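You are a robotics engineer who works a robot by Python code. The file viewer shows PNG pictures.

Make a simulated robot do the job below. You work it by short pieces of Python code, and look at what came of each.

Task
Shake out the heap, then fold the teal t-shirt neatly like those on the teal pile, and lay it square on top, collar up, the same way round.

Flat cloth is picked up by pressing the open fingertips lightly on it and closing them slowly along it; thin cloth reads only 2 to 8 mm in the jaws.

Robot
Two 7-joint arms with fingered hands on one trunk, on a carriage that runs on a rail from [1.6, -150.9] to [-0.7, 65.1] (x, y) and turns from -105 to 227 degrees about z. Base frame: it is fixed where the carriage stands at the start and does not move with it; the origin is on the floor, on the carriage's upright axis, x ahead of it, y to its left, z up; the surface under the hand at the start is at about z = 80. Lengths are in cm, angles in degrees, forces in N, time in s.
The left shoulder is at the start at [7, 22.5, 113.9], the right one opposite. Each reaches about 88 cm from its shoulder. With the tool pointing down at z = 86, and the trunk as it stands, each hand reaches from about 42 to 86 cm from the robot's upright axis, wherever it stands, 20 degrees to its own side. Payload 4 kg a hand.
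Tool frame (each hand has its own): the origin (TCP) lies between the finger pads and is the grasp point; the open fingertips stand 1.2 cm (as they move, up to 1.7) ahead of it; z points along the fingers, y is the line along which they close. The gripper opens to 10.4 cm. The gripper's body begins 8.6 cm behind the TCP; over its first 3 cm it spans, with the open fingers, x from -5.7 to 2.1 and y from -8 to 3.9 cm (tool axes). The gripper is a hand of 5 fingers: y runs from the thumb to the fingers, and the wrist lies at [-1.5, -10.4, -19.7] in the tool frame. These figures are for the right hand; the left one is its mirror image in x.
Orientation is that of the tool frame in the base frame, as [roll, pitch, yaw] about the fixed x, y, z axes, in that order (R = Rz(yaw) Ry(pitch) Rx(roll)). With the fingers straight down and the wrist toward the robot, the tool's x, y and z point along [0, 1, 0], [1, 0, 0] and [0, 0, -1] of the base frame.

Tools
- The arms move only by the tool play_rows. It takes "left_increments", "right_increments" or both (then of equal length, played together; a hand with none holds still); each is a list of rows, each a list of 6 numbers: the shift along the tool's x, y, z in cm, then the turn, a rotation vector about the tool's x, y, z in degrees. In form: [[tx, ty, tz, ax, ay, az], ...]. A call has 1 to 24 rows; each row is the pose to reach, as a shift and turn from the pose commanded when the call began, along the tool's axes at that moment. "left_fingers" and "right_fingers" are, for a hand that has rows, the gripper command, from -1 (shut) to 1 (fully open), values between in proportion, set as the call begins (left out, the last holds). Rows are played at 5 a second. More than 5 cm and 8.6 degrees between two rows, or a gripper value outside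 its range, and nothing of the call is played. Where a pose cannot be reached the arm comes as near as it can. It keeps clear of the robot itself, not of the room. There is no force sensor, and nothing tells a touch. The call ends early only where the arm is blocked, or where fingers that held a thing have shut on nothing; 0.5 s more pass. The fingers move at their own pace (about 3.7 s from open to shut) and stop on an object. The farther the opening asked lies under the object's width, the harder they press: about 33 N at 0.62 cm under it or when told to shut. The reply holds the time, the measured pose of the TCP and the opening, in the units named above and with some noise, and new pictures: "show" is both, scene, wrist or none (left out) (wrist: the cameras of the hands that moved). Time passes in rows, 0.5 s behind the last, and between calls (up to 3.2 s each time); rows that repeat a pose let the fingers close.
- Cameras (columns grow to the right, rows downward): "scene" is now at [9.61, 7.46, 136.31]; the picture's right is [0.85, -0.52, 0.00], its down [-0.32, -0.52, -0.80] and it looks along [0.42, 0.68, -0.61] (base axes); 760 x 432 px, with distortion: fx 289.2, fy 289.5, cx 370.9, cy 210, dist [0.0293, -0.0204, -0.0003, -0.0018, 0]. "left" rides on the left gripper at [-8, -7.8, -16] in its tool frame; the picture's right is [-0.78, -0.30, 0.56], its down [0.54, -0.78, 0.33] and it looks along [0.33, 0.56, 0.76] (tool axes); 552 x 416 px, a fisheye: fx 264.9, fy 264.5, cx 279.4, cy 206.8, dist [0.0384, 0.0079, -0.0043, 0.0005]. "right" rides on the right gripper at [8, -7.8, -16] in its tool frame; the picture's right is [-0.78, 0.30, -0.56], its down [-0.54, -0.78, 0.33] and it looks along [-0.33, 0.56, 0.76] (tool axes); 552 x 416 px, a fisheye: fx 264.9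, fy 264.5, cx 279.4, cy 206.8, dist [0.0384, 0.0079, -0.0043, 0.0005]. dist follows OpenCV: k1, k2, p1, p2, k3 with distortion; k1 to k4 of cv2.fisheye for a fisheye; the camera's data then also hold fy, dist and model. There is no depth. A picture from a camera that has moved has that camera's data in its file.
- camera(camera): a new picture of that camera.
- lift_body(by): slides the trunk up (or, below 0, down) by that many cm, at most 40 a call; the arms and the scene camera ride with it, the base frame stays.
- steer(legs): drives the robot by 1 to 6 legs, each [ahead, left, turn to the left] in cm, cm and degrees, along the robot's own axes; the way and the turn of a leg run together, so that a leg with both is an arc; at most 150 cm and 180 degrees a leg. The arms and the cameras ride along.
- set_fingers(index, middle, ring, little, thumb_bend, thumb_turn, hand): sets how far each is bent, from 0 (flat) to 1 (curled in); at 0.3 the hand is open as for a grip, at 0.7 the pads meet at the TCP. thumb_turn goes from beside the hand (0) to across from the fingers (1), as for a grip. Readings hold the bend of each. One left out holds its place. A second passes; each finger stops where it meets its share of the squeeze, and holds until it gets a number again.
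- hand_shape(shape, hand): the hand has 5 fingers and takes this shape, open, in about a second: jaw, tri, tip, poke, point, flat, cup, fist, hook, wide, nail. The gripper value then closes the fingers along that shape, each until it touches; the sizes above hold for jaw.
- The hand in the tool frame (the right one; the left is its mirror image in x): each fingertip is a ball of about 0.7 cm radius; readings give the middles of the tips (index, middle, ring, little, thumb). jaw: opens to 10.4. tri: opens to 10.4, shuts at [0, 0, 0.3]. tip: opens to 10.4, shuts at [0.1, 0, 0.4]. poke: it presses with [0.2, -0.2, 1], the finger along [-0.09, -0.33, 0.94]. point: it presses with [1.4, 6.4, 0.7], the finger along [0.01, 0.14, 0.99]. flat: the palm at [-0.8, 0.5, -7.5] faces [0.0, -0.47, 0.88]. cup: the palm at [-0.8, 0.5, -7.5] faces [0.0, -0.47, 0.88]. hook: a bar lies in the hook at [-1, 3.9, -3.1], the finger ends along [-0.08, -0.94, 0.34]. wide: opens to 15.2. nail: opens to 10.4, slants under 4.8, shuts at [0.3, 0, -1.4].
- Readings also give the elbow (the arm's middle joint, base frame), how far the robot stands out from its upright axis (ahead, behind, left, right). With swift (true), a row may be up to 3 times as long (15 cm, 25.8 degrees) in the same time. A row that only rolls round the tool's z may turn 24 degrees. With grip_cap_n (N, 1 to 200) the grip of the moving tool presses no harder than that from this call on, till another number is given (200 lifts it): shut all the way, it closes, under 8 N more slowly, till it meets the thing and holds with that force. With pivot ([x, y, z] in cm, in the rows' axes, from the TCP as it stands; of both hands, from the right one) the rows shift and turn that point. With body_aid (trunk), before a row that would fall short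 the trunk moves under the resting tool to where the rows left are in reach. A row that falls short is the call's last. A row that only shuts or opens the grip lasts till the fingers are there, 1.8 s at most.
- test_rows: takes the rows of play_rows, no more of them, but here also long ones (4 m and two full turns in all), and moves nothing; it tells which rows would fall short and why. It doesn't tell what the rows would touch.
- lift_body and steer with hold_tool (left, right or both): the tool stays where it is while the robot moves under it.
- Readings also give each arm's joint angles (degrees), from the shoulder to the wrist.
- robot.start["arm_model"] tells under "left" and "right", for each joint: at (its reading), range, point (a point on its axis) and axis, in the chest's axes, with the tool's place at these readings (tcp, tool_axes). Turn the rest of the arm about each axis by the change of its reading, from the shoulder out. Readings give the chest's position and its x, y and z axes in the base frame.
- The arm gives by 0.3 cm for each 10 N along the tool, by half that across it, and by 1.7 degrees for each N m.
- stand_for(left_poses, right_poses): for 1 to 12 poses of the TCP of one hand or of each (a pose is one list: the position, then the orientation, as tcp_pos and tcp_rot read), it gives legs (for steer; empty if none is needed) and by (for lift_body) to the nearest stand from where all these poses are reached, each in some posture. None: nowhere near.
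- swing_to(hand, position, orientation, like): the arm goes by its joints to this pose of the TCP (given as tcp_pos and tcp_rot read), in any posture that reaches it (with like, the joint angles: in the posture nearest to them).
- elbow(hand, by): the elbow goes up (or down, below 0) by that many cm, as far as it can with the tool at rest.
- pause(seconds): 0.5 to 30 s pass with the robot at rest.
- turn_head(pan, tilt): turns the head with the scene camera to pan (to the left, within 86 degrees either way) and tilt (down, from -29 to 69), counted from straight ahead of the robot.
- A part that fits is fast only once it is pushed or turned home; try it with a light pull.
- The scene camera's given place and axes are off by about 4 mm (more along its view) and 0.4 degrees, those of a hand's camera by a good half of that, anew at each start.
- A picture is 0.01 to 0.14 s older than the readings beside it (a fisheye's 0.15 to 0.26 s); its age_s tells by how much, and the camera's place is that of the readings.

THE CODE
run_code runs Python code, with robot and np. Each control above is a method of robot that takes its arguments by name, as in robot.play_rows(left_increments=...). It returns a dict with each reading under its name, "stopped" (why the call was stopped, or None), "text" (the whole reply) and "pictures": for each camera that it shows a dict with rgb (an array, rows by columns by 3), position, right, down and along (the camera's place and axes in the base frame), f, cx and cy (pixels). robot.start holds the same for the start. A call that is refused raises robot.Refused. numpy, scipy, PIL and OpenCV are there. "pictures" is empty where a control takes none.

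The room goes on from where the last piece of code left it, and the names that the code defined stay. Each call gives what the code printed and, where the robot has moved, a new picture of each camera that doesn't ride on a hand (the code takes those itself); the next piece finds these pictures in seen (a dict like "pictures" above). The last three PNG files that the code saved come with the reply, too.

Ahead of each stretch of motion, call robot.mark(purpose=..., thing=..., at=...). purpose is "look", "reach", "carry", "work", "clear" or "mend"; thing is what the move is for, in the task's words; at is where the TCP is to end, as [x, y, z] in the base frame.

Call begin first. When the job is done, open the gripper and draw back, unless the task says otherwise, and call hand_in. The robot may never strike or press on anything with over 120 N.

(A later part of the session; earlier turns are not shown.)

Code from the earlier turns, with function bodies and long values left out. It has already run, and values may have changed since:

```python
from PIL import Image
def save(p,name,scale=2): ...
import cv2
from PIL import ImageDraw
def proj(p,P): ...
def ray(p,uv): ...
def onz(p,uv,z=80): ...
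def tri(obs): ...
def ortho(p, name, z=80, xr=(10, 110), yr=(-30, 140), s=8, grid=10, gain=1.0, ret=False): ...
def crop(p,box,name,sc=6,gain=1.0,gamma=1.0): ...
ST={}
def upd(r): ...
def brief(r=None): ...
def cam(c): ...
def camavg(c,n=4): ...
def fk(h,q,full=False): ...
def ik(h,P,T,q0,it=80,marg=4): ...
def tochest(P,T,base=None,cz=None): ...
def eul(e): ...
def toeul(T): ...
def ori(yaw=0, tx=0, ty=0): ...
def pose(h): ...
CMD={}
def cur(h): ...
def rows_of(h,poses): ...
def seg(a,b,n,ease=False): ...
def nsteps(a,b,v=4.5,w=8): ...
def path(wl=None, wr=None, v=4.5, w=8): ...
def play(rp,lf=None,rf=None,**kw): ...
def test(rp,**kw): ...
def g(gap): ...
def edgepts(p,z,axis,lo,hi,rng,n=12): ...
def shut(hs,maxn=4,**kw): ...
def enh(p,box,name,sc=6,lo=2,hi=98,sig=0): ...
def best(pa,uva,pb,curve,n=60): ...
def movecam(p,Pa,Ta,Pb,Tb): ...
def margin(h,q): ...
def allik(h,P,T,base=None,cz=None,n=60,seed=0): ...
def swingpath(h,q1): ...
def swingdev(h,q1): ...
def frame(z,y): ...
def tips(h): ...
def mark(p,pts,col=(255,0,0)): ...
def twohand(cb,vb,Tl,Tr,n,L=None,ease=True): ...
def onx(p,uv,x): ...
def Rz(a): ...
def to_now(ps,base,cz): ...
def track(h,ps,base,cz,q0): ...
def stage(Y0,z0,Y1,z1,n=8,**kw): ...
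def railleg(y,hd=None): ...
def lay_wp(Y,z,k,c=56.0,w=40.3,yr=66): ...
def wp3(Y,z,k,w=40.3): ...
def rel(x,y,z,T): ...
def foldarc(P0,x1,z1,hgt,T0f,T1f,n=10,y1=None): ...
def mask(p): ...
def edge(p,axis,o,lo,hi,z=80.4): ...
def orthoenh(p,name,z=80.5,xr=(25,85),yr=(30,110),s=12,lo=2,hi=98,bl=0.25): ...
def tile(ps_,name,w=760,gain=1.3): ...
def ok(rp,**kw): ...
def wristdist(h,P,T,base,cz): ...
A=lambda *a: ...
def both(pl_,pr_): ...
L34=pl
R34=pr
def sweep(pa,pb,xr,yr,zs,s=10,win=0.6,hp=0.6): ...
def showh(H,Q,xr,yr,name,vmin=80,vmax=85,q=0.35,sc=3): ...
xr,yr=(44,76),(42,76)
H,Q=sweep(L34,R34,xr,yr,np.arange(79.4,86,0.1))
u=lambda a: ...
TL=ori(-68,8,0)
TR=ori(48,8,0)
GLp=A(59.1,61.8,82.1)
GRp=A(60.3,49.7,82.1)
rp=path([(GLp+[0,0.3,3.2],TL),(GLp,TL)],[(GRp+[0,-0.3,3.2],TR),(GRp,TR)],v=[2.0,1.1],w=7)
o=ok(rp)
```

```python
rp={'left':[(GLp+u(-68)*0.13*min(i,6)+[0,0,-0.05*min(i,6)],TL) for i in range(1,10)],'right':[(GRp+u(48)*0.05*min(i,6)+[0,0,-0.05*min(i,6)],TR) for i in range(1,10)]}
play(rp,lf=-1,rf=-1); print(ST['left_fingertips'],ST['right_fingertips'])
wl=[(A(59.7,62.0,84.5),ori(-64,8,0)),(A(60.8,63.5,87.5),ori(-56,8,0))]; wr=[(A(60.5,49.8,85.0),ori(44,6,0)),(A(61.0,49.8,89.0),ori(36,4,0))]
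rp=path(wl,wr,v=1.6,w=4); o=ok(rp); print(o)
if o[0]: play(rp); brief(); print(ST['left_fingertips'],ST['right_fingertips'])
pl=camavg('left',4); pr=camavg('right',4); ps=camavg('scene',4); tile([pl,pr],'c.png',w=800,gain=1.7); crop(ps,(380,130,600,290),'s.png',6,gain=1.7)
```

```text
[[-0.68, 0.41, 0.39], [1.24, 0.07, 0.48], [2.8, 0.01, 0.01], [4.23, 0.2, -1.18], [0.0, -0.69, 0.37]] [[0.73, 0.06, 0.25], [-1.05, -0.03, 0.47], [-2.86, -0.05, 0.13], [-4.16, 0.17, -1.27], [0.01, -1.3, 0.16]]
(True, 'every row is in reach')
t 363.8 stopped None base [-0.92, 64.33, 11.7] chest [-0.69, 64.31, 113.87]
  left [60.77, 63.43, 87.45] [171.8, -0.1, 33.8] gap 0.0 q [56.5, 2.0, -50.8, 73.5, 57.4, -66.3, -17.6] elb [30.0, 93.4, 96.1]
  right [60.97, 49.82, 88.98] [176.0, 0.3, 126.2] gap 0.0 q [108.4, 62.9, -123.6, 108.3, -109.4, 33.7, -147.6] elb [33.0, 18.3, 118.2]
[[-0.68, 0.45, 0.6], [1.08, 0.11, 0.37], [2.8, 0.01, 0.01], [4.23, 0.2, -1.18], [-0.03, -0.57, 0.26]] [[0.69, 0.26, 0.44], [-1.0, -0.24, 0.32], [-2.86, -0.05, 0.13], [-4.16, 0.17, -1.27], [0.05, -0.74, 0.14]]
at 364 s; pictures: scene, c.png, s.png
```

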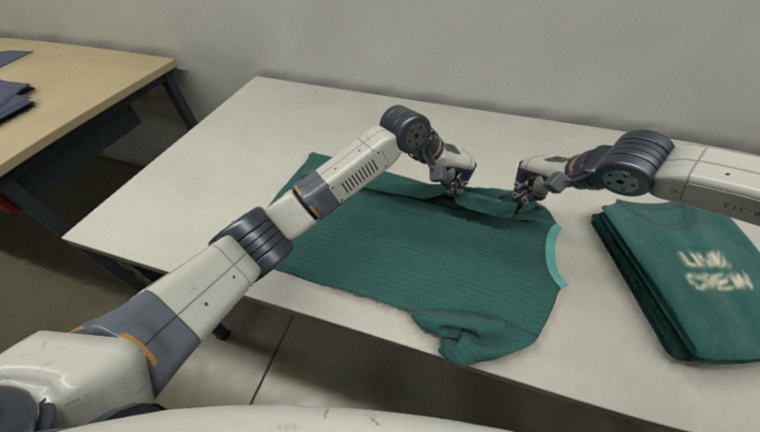

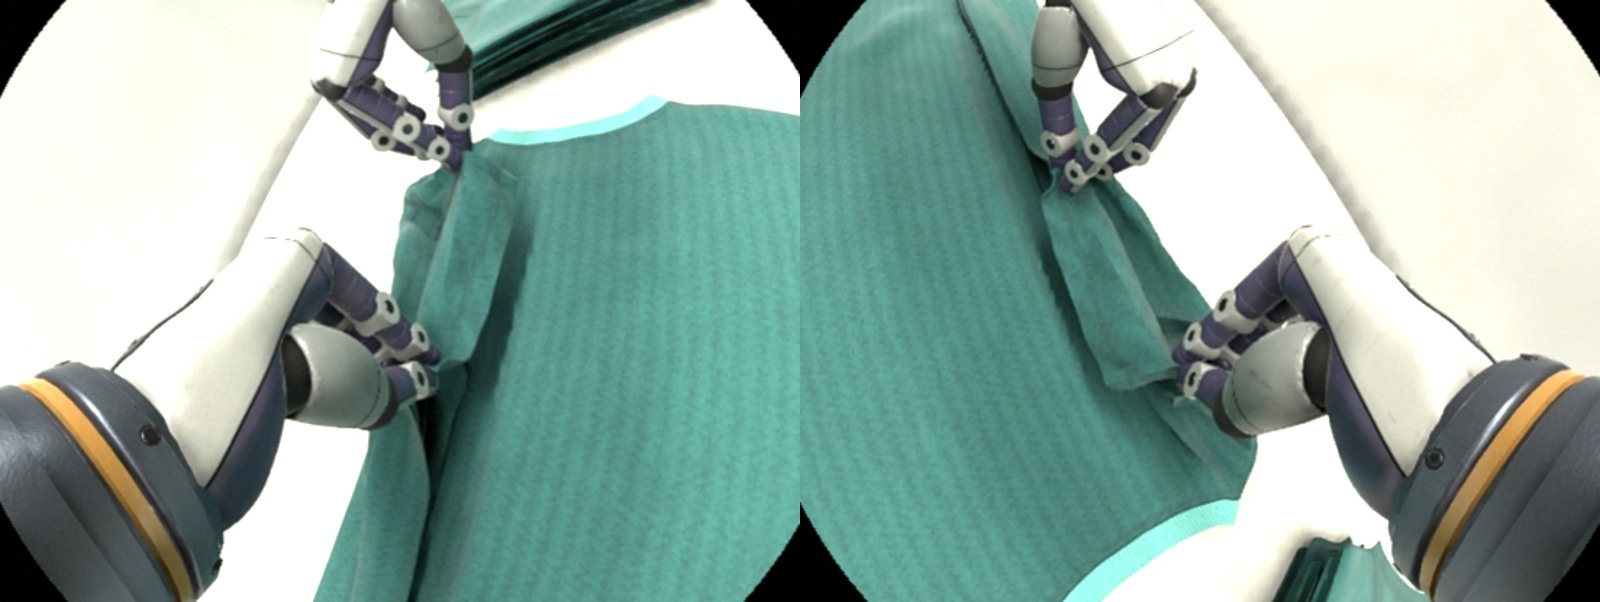

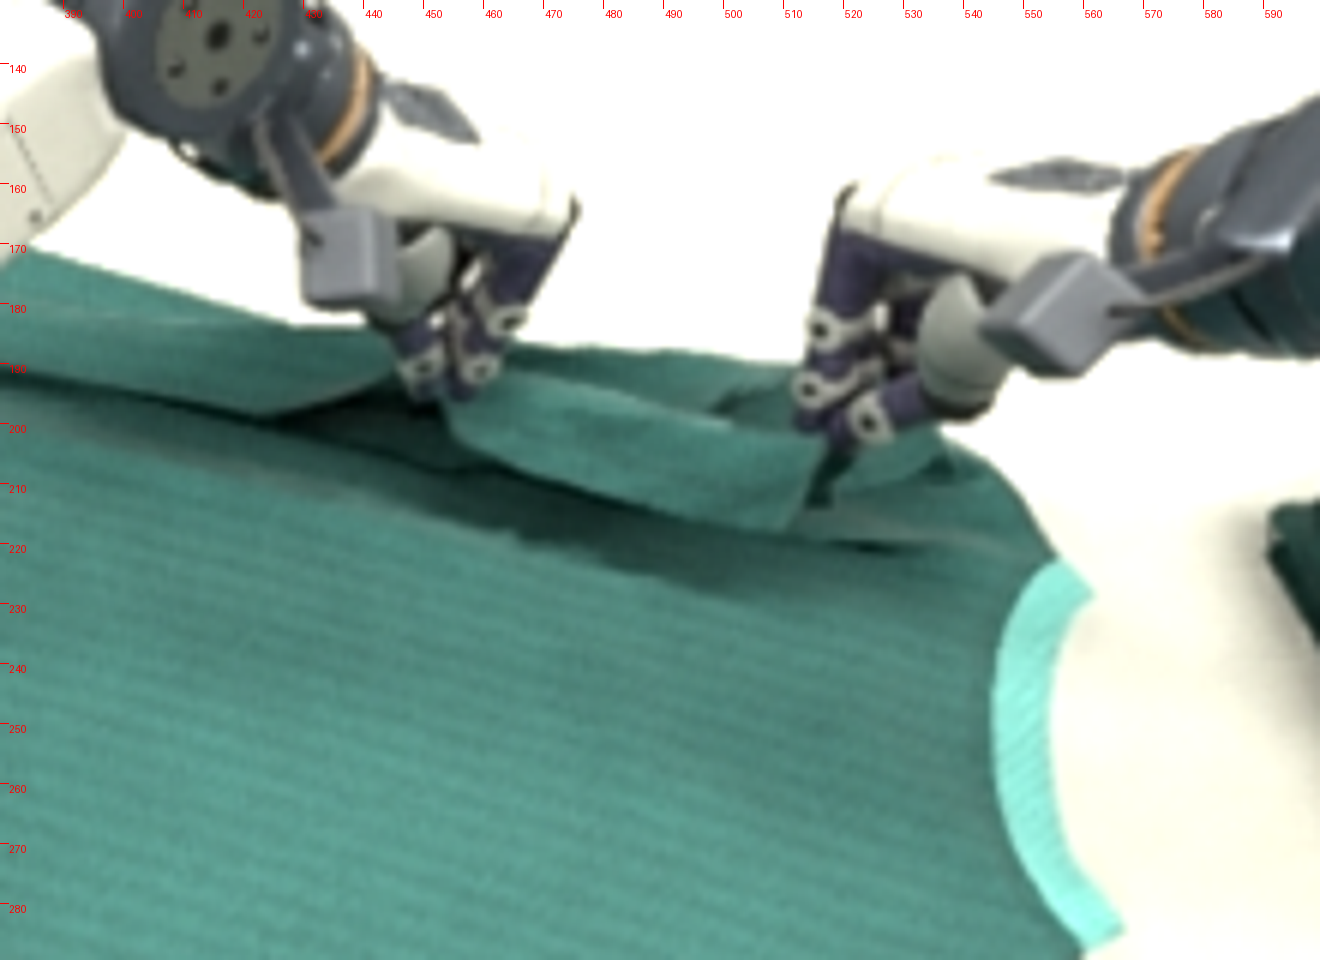

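```python
robot.mark(purpose='mend',thing='spread the far side by the cuff',at=[85.5,52,86.5])
r=upd(robot.steer(legs=[railleg(64.4,2.5)],hold_tool='both')); CMD.clear(); brief()
wl=[(A(65.0,64.6,92.5),ori(-48,10,0)),(A(72.0,65.1,93.3),ori(-40,16,0)),(A(78.0,65.3,90.0),ori(-34,24,0)),(A(82.0,65.5,86.0),ori(-30,30,0))]
wr=[(A(66.3,51.3,95.0),ori(28,6,0)),(A(74.3,51.8,96.0),ori(20,12,0)),(A(81.0,52.1,91.8),ori(16,20,0)),(A(85.3,52.3,86.8),ori(14,25,0))]
rp=path(wl,wr,v=2.6,w=5); o=ok(rp); print(o)
if o[0]: play(rp); brief(); print(ST['left_fingertips'],ST['right_fingertips'])
pl=camavg('left',4); pr=camavg('right',4); ps=camavg('scene',4); tile([pl,pr],'c.png',w=800,gain=1.5); ortho(ps,'a.png',z=80.6,xr=(25,95),yr=(30,110),s=12,gain=1.6)
```

```text
t 366.2 stopped None base [-0.55, 64.08, 2.8] chest [-0.69, 64.32, 113.77]
  left [60.73, 63.44, 87.44] [171.9, -0.1, 34.0] gap 0.0 q [52.4, 14.0, -46.5, 84.8, 55.6, -68.2, -11.4] elb [32.1, 95.2, 94.5]
  right [60.99, 49.8, 89.05] [176.1, 0.1, 126.1] gap 0.0 q [105.4, 47.4, -121.1, 100.4, -102.8, 30.8, -150.9] elb [32.2, 19.5, 119.2]
(True, 'every row is in reach')
t 369.7 stopped None base [-0.55, 64.08, 2.8] chest [-0.68, 64.31, 113.68]
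  left [81.98, 65.49, 86.09] [150.1, 0.1, 59.8] gap 0.0 q [61.7, -1.9, -38.1, 35.6, 53.4, -26.4, -23.2] elb [35.9, 86.2, 99.0]
  right [85.3, 52.34, 86.75] [155.1, 0.0, 104.0] gap 0.0 q [85.8, 18.5, -113.0, 44.3, -126.4, 14.3, -123.3] elb [40.4, 34.7, 110.5]
[[-0.68, 0.45, 0.6], [1.17, 0.15, 0.46], [2.8, 0.01, 0.01], [4.23, 0.2, -1.18], [-0.03, -0.57, 0.26]] [[0.69, 0.26, 0.44], [-1.0, -0.24, 0.32], [-2.86, -0.05, 0.13], [-4.16, 0.17, -1.27], [0.05, -0.74, 0.14]]
at 370 s; pictures: scene, c.png, a.png
```

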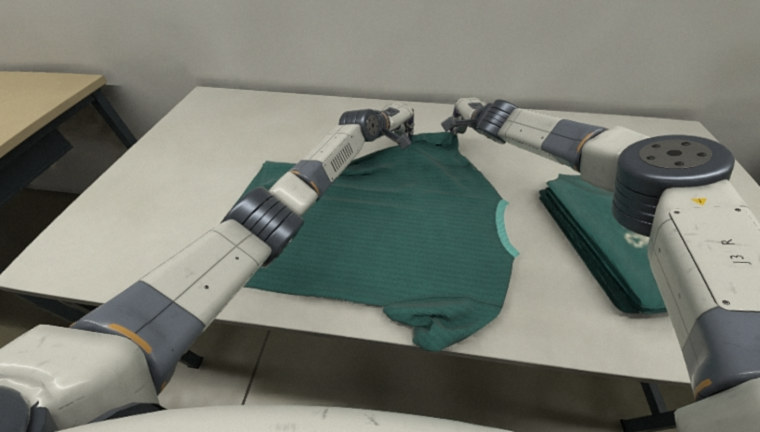

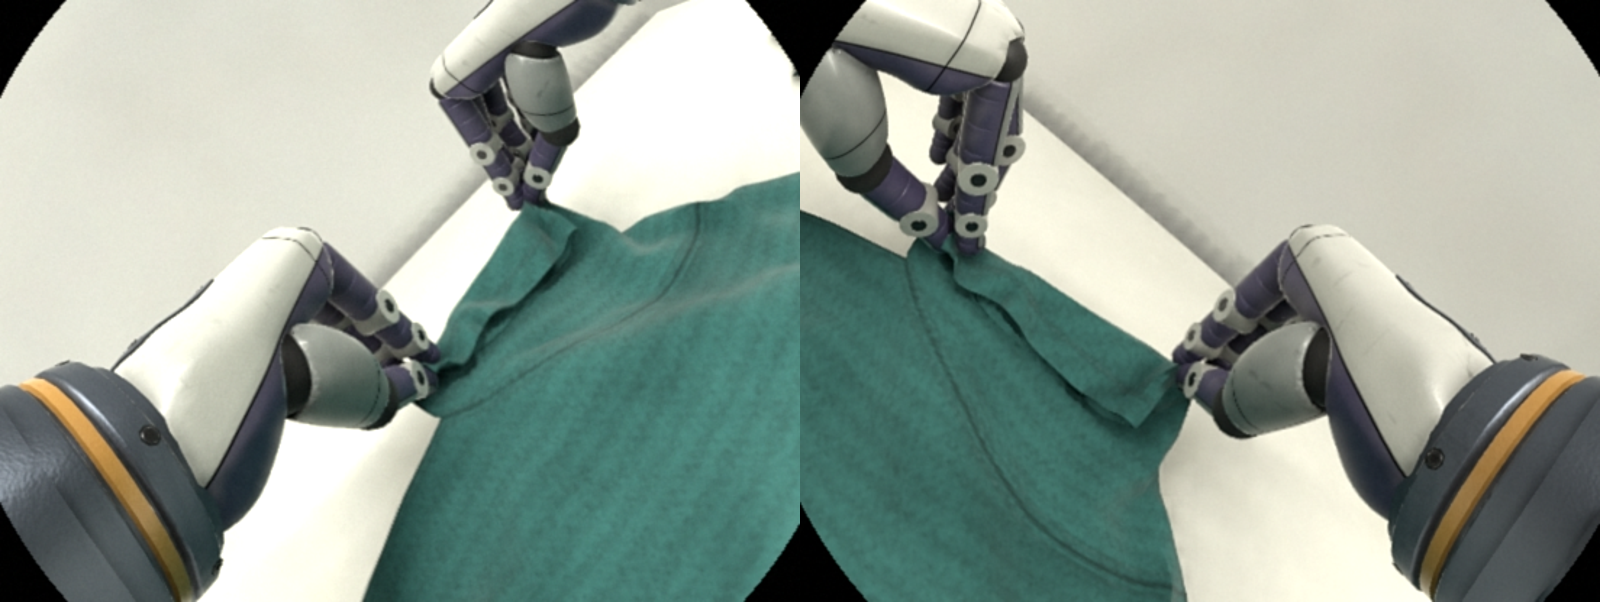

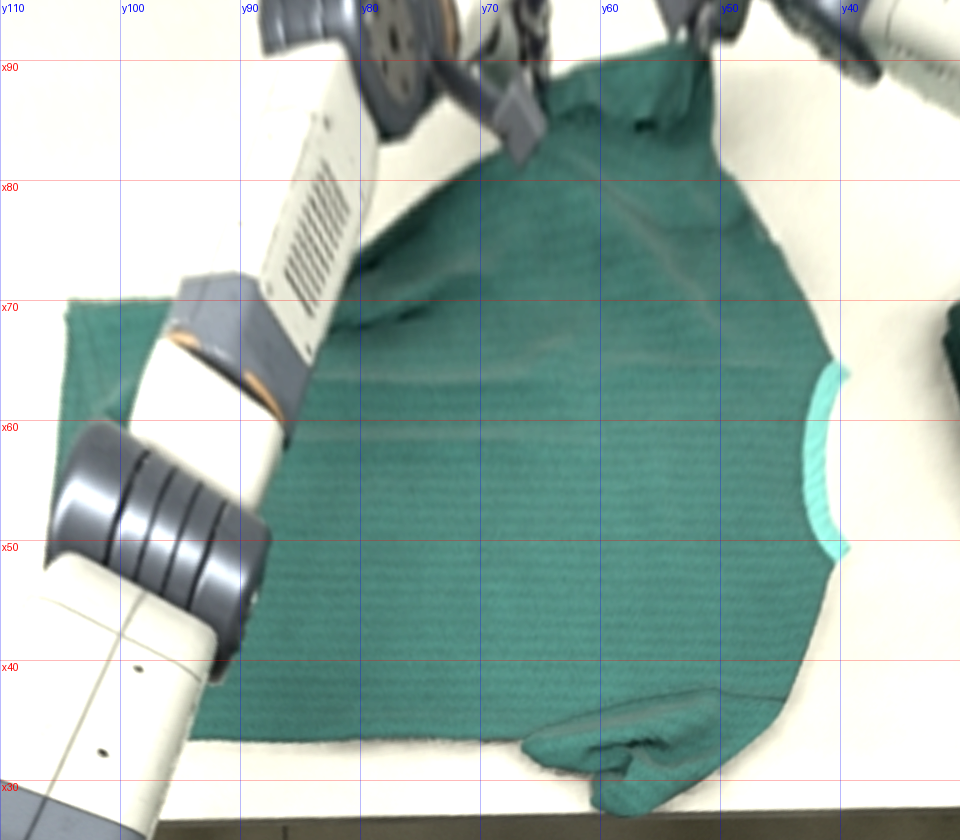

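```python
robot.mark(purpose='work',thing='fold far side and sleeve of the teal t-shirt',at=[55.5,52.2,83.7])
wl=[(A(79.0,65.4,89.3),ori(-34,25,0)),(A(73.5,65.3,91.5),ori(-39,19,0)),(A(67.0,65.3,91.2),ori(-45,14,0)),(A(62.0,65.3,88.2),ori(-50,11,0)),(A(59.5,65.4,84.0),ori(-54,10,0))]
wr=[(A(81.5,52.2,91.5),ori(16,20,0)),(A(74.3,52.1,95.2),ori(20,14,0)),(A(66.0,52.1,94.8),ori(26,10,0)),(A(59.0,52.1,90.3),ori(32,9,0)),(A(55.8,52.1,84.2),ori(36,10,0))]
rp=path(wl,wr,v=2.8,w=5); o=ok(rp); print(o)
if o[0]: play(rp); brief(); print(ST['left_fingertips'],ST['right_fingertips'])
pl=camavg('left',6); pr=camavg('right',6); ps=camavg('scene',4); tile([pl,pr],'c.png',w=800,gain=1.6); ortho(ps,'a.png',z=80.6,xr=(25,85),yr=(30,110),s=14,gain=1.6)
ortho(pr,'b.png',z=81.2,xr=(46,78),yr=(36,90),s=22,gain=2.2,grid=2)
```

```text
(True, 'every row is in reach')
t 373.4 stopped None base [-0.55, 64.08, 2.8] chest [-0.68, 64.3, 113.74]
  left [59.52, 65.4, 83.98] [170.0, -0.2, 36.2] gap 0.0 q [46.5, 18.1, -46.4, 89.1, 53.6, -63.2, -10.6] elb [29.5, 97.5, 92.2]
  right [55.78, 52.1, 84.21] [169.8, 0.0, 126.1] gap 0.0 q [95.5, 52.1, -118.7, 112.6, -140.0, 29.7, -121.0] elb [30.8, 17.5, 114.9]
[[-0.7, 0.57, 0.53], [1.17, 0.15, 0.46], [2.8, 0.01, 0.01], [4.23, 0.2, -1.18], [-0.03, -0.57, 0.26]] [[0.69, 0.26, 0.44], [-1.0, -0.24, 0.32], [-2.86, -0.05, 0.13], [-4.16, 0.17, -1.27], [0.05, -0.5, 0.17]]
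at 373 s; pictures: scene, c.png, a.png, b.png
```

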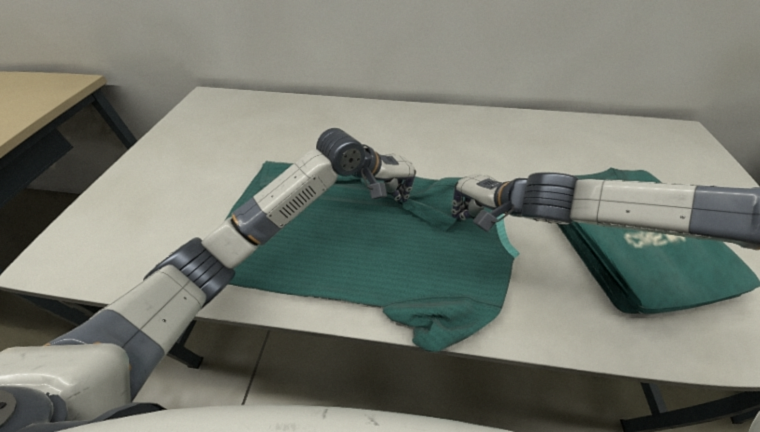

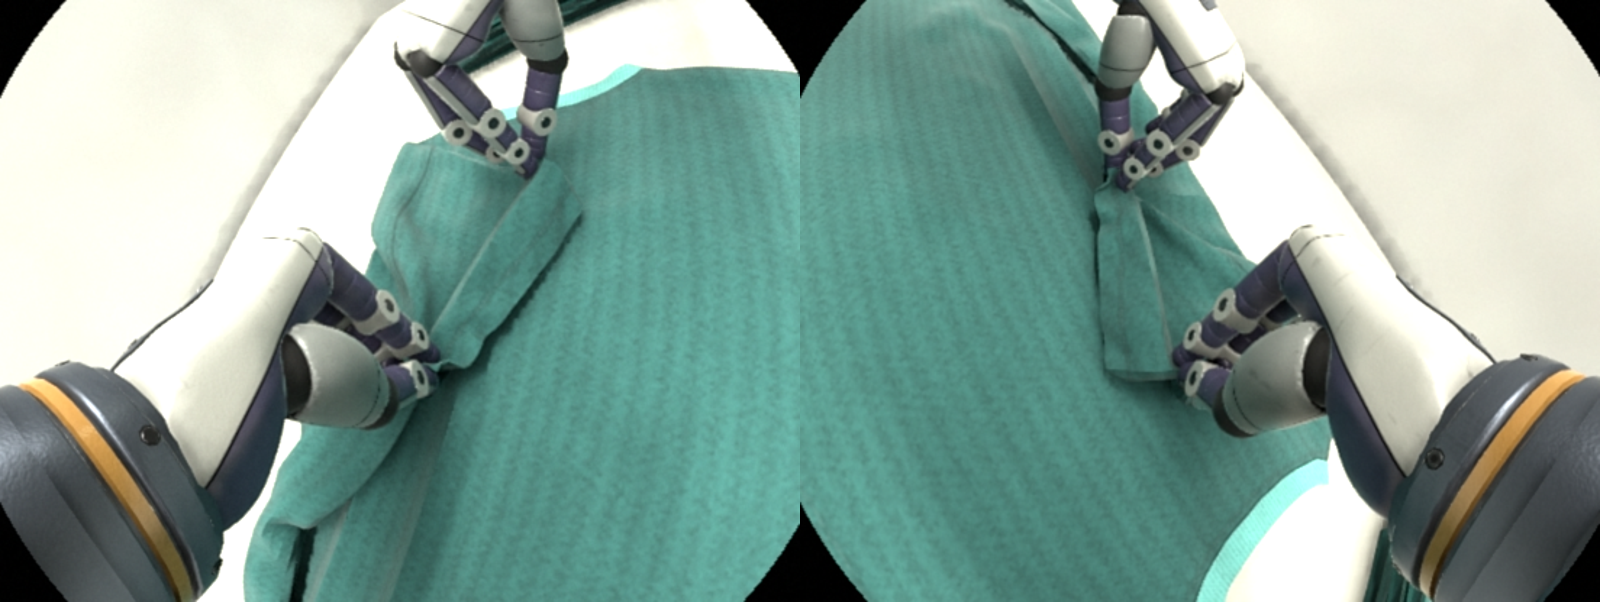

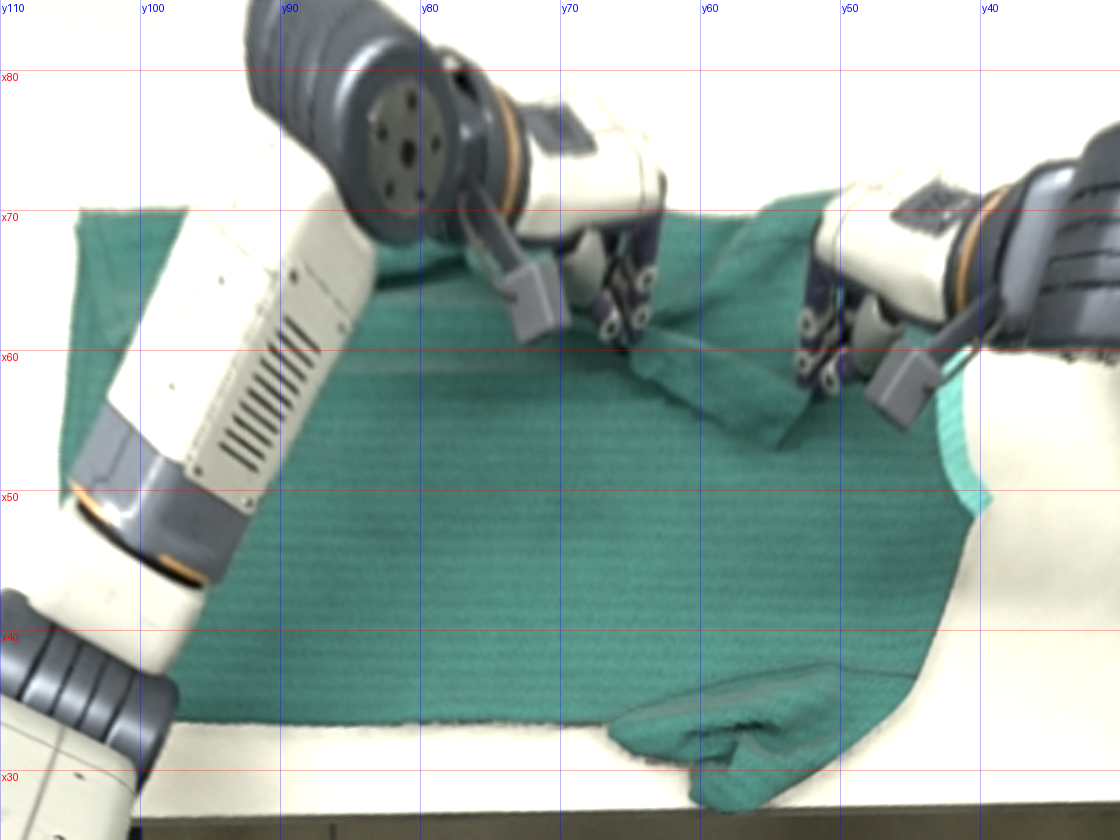

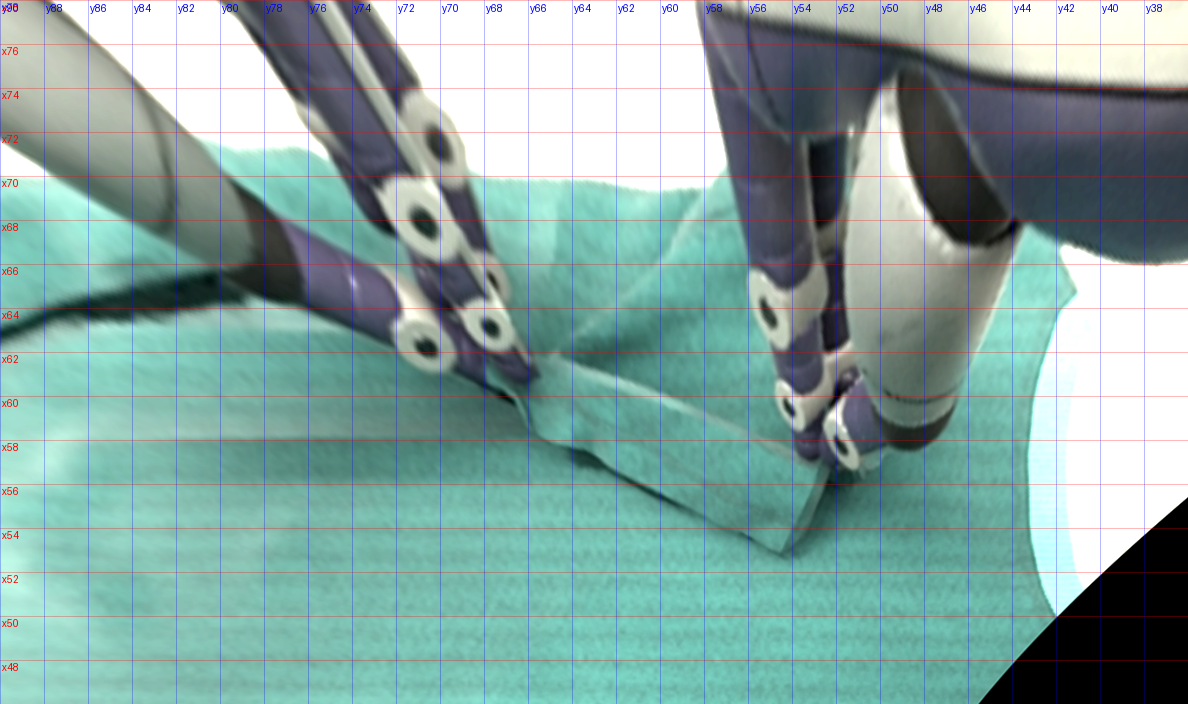

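```python
wl=[(A(58.2,64.4,83.0),ori(-56,10,0))]; wr=[(A(52.8,51.6,83.0),ori(38,10,0))]
rp=path(wl,wr,v=0.9,w=5); o=ok(rp); print(o)
if o[0]: play(rp); brief(); print(ST['left_fingertips'],ST['right_fingertips'])
pl=camavg('left',8); pr=camavg('right',8); ps=camavg('scene',4)
ortho(pl,'a.png',z=81.2,xr=(46,78),yr=(36,90),s=22,gain=2.0,grid=2)
ortho(pr,'b.png',z=81.2,xr=(46,78),yr=(36,108),s=18,gain=2.2,grid=2); tile([pl,pr],'c.png',w=800,gain=1.6)
```

```text
(True, 'every row is in reach')
t 374.8 stopped None base [-0.55, 64.08, 2.8] chest [-0.7, 64.32, 113.74]
  left [58.15, 64.37, 83.0] [169.9, -0.1, 34.0] gap 0.0 q [45.2, 18.0, -47.3, 90.3, 53.9, -62.6, -11.7] elb [29.0, 97.3, 91.6]
  right [52.84, 51.58, 82.99] [169.8, 0.0, 127.9] gap 0.0 q [92.7, 55.7, -118.2, 117.1, -144.8, 30.1, -120.4] elb [29.3, 16.1, 113.8]
[[-0.7, 0.57, 0.53], [1.05, 0.16, 0.5], [2.8, 0.01, 0.01], [4.23, 0.2, -1.18], [-0.03, -0.57, 0.26]] [[0.69, 0.26, 0.44], [-1.0, -0.24, 0.32], [-2.86, -0.05, 0.13], [-4.16, 0.17, -1.27], [0.05, -0.5, 0.17]]
at 375 s; pictures: scene, a.png, b.png, c.png
```

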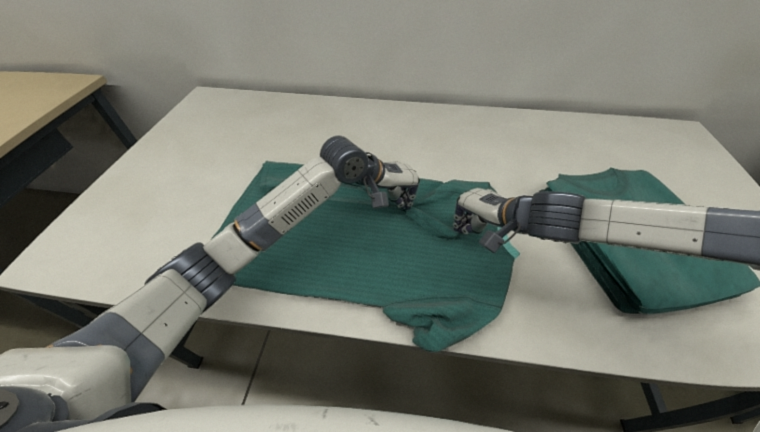

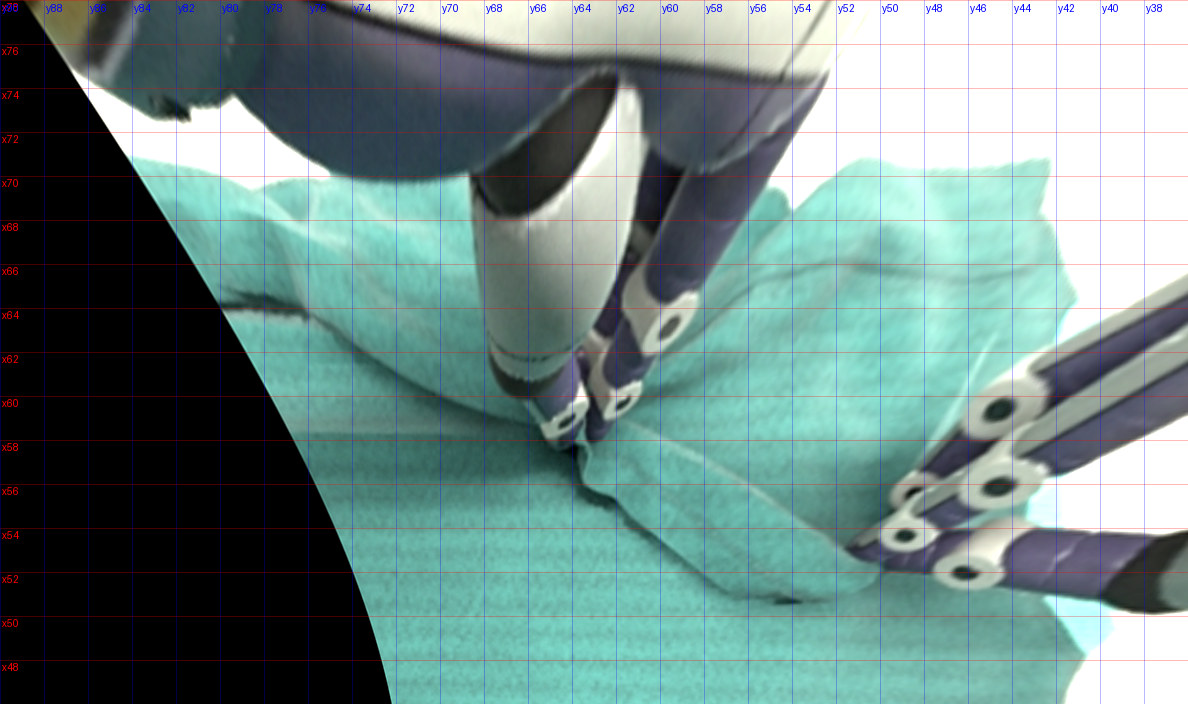

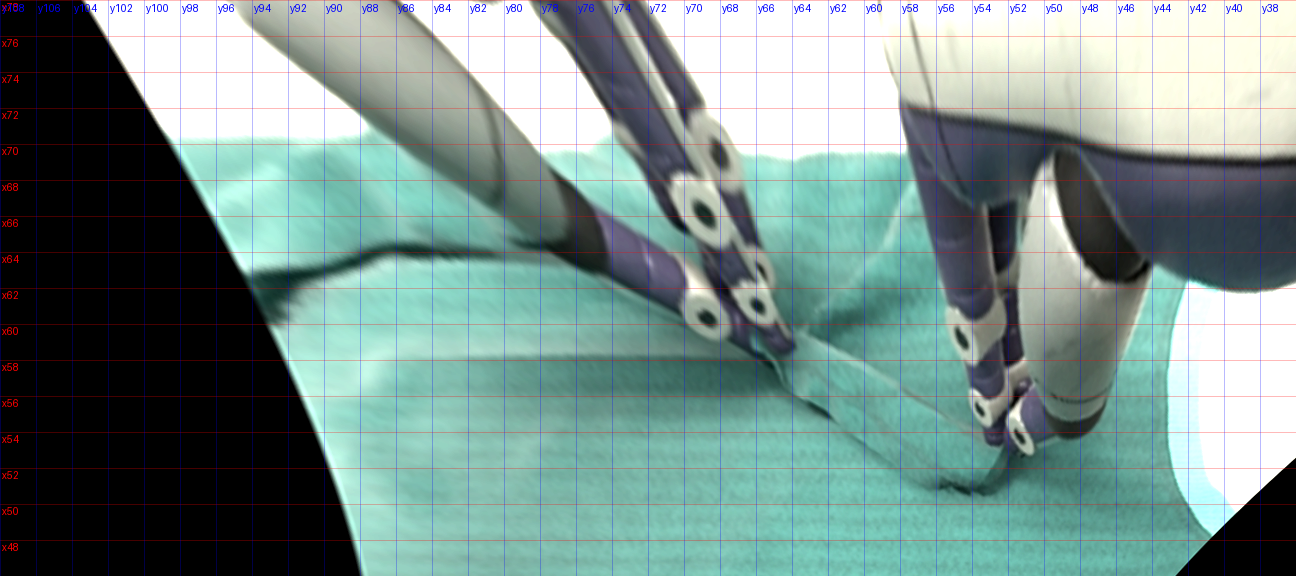

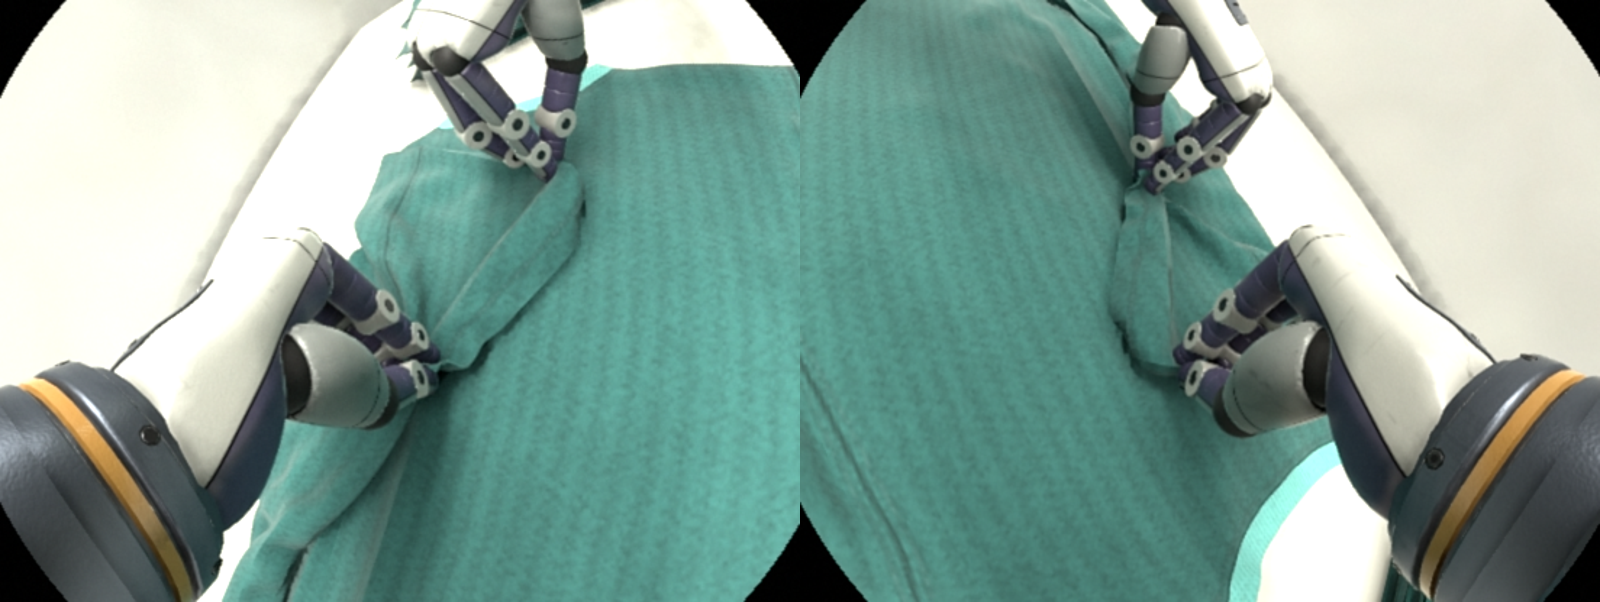

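```python
robot.mark(purpose='clear',thing='far sleeve',at=[51.5,50,87])
(Pl,Tl),(Pr,Tr)=cur('left'),cur('right')
rp={'left':[(Pl-u(-56)*0.25*i,Tl) for i in range(1,7)],'right':[(Pr-u(38)*0.25*i,Tr) for i in range(1,7)]}
play(rp,lf=g(3.6),rf=g(3.6)); print(ST['left_finger_gap'],ST['right_finger_gap'])
(Pl,Tl),(Pr,Tr)=cur('left'),cur('right')
play(path([(Pl-u(-56)*1.0+[0,0,4.5],Tl)],[(Pr-u(38)*1.0+[0,0,4.5],Tr)],v=1.3)); brief()
pl=camavg('left',8); pr=camavg('right',8); L35=pl; R35=pr
tile([pl,pr],'c.png',w=800,gain=1.6)
xr,yr=(40,76),(40,80); H,Q=sweep(pl,pr,xr,yr,np.arange(79.4,86,0.1)); showh(H,Q,xr,yr,'a.png')
```

```text
3.74 3.54
t 377.9 stopped None base [-0.55, 64.08, 2.8] chest [-0.66, 64.31, 113.51]
  left [56.82, 66.51, 87.51] [170.0, -0.2, 34.0] gap 3.74 q [47.3, 21.6, -44.8, 97.3, 56.6, -68.4, -8.2] elb [29.3, 99.5, 92.8]
  right [50.83, 50.06, 87.5] [169.8, 0.0, 127.9] gap 3.54 q [103.3, 60.8, -122.4, 123.9, -136.0, 31.7, -125.6] elb [26.5, 14.2, 116.61]
at 378 s; pictures: scene, c.png, a.png
```

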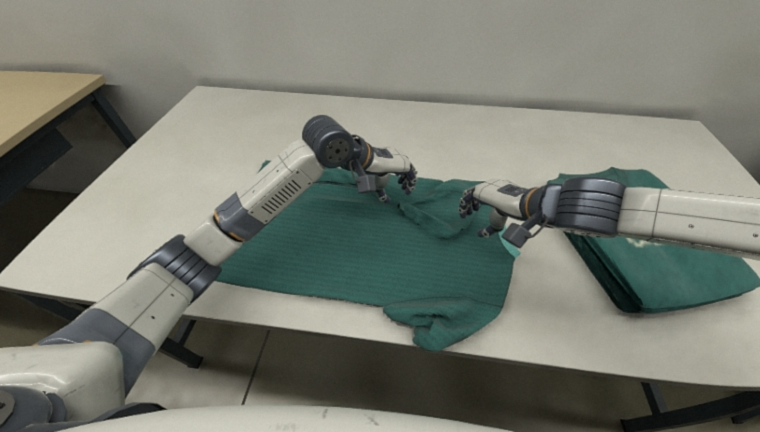

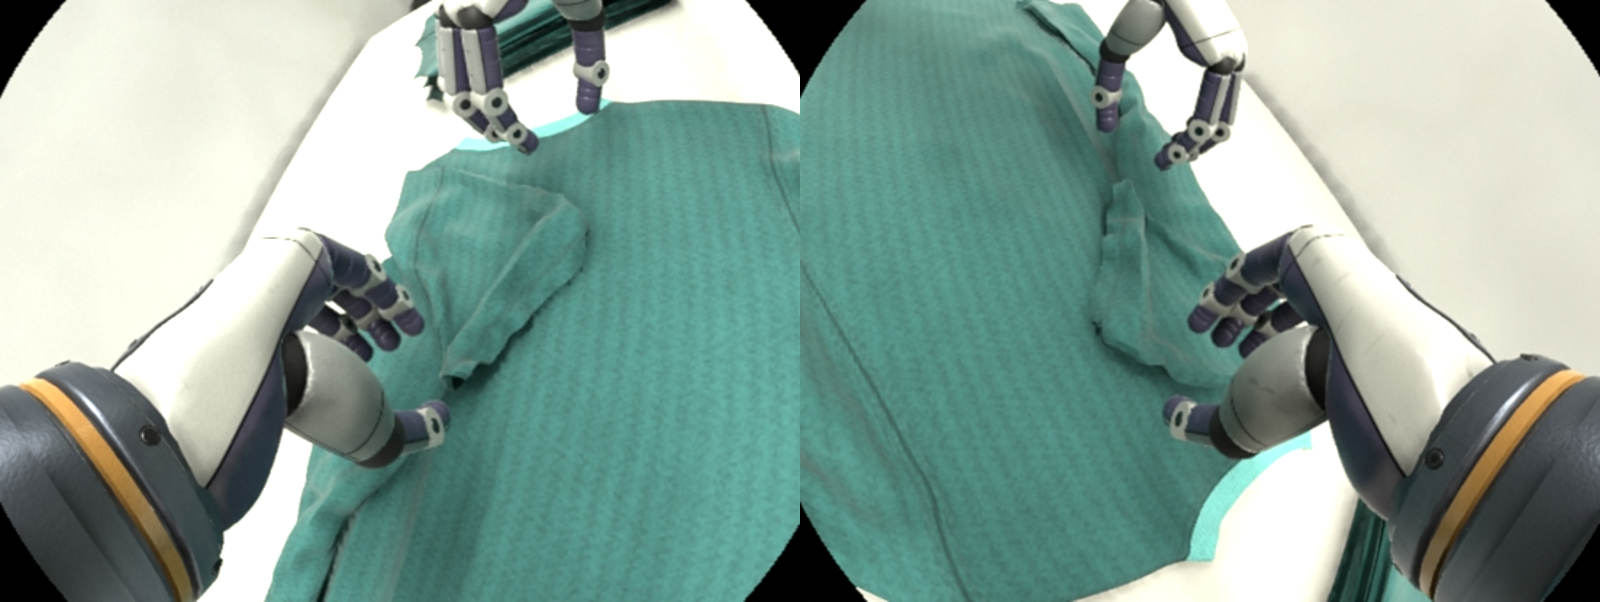

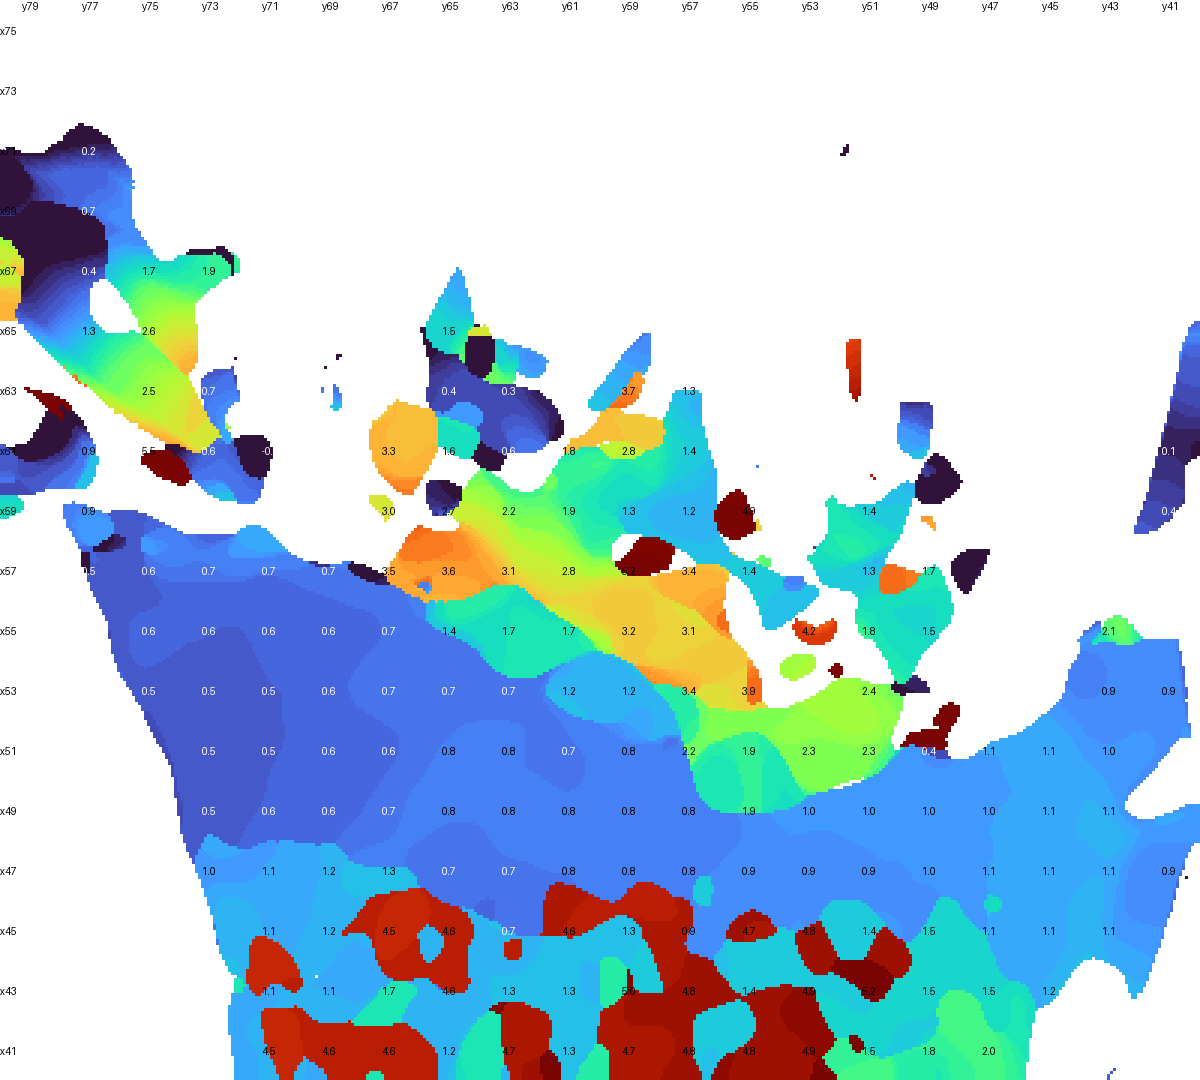

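```python
ps=camavg('scene',12); S36=ps
crop(ps,(370,280,520,365),'a.png',10,gain=1.9); ortho(ps,'b.png',z=81.2,xr=(22,44),yr=(40,72),s=36,gain=1.8,grid=2)
print([k for k in ST if 'joint' in k or 'stand' in k or 'out' in k]); print({k:ST[k] for k in ST if 'stand' in k or 'out' in k})
QK=[k for k in ST if k.startswith('left_joint')][0][4:]
Q0={h:ST[h+QK] for h in('left','right')}
for cz in(114,122,130):
  for by,hd in((64,2.8),(58,0),(58,12),(50,20)):
    out=[]
    for h,pp in(('left',[(A(45,66,90),ori(-55,0,0)),(A(32,65,88),ori(-65,0,0)),(A(32,65,81.5),ori(-65,0,0))]),('right',[(A(42,52,90),ori(38,0,0)),(A(29.5,55,88),ori(45,0,0)),(A(29.5,55,81.3),ori(45,0,0))])):
        x=track(h,pp,(-0.6,by,hd),cz,Q0[h])[-1]; out.append((float(x[0]),x[1],x[2]))
    print(cz,by,hd,out)
```

```text
['left_joint angles', 'right_joint angles', 'stands out', "left joints allow a turn about the tool's z of", "right joints allow a turn about the tool's z of"]
{'stands out': [64.0, 23.0, 41.0, 238.0], "left joints allow a turn about the tool's z of": [160.0, -100.0], "right joints allow a turn about the tool's z of": [330.0, -10.0]}
114 64 2.8 [(0.0, 9, [46, 36, -75, 134, 42, -70, 22]), (3.2, 1, [66, 58, -101, 143, -148, 57, -125])]
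114 58 0 [(0.0, 4, [35, 50, -62, 140, 47, -66, 13]), (0.8, 1, [71, 37, -107, 143, -156, 71, -109])]
114 58 12 [(0.0, 12, [46, 37, -72, 131, 52, -67, 8]), (4.2, 1, [107, 25, -146, 143, -163, 54, -66])]
114 50 20 [(0.0, 17, [46, 41, -67, 127, 65, -65, -10]), (2.3, 1, [81, 29, -118, 143, -155, 83, -80])]
122 64 2.8 [(0.0, 18, [30, 35, -70, 126, 33, -64, 11]), (0.0, 1, [-11, 40, -36, 140, -163, 67, -168])]
122 58 0 [(0.0, 13, [21, 47, -60, 131, 38, -59, 4]), (1.1, 1, [25, 40, -73, 134, -163, 70, -143])]
122 58 12 [(0.0, 20, [32, 36, -69, 123, 44, -61, -3]), (2.1, 1, [-20, 26, -24, 140, -163, 73, -171])]
122 50 20 [(0.0, 25, [34, 39, -66, 119, 58, -60, -20]), (1.5, 1, [94, 5, -146, 137, -163, 76, -46])]
130 64 2.8 [(0.0, 29, [19, 32, -67, 115, 29, -55, 1]), (2.3, 1, [-13, 40, -39, 126, -163, 52, -171])]
130 58 0 [(0.0, 24, [12, 43, -58, 119, 35, -50, -5]), (3.5, 1, [-3, 32, -48, 121, -163, 58, -171])]
130 58 12 [(0.0, 31, [22, 33, -67, 112, 41, -54, -13]), (6.3, 1, [-21, 35, -31, 126, -163, 54, -171])]
130 50 20 [(0.0, 35, [25, 36, -64, 108, 55, -54, -30]), (3.2, 1, [82, 5, -146, 124, -163, 73, -52])]
at 378 s; pictures: a.png, b.png
```

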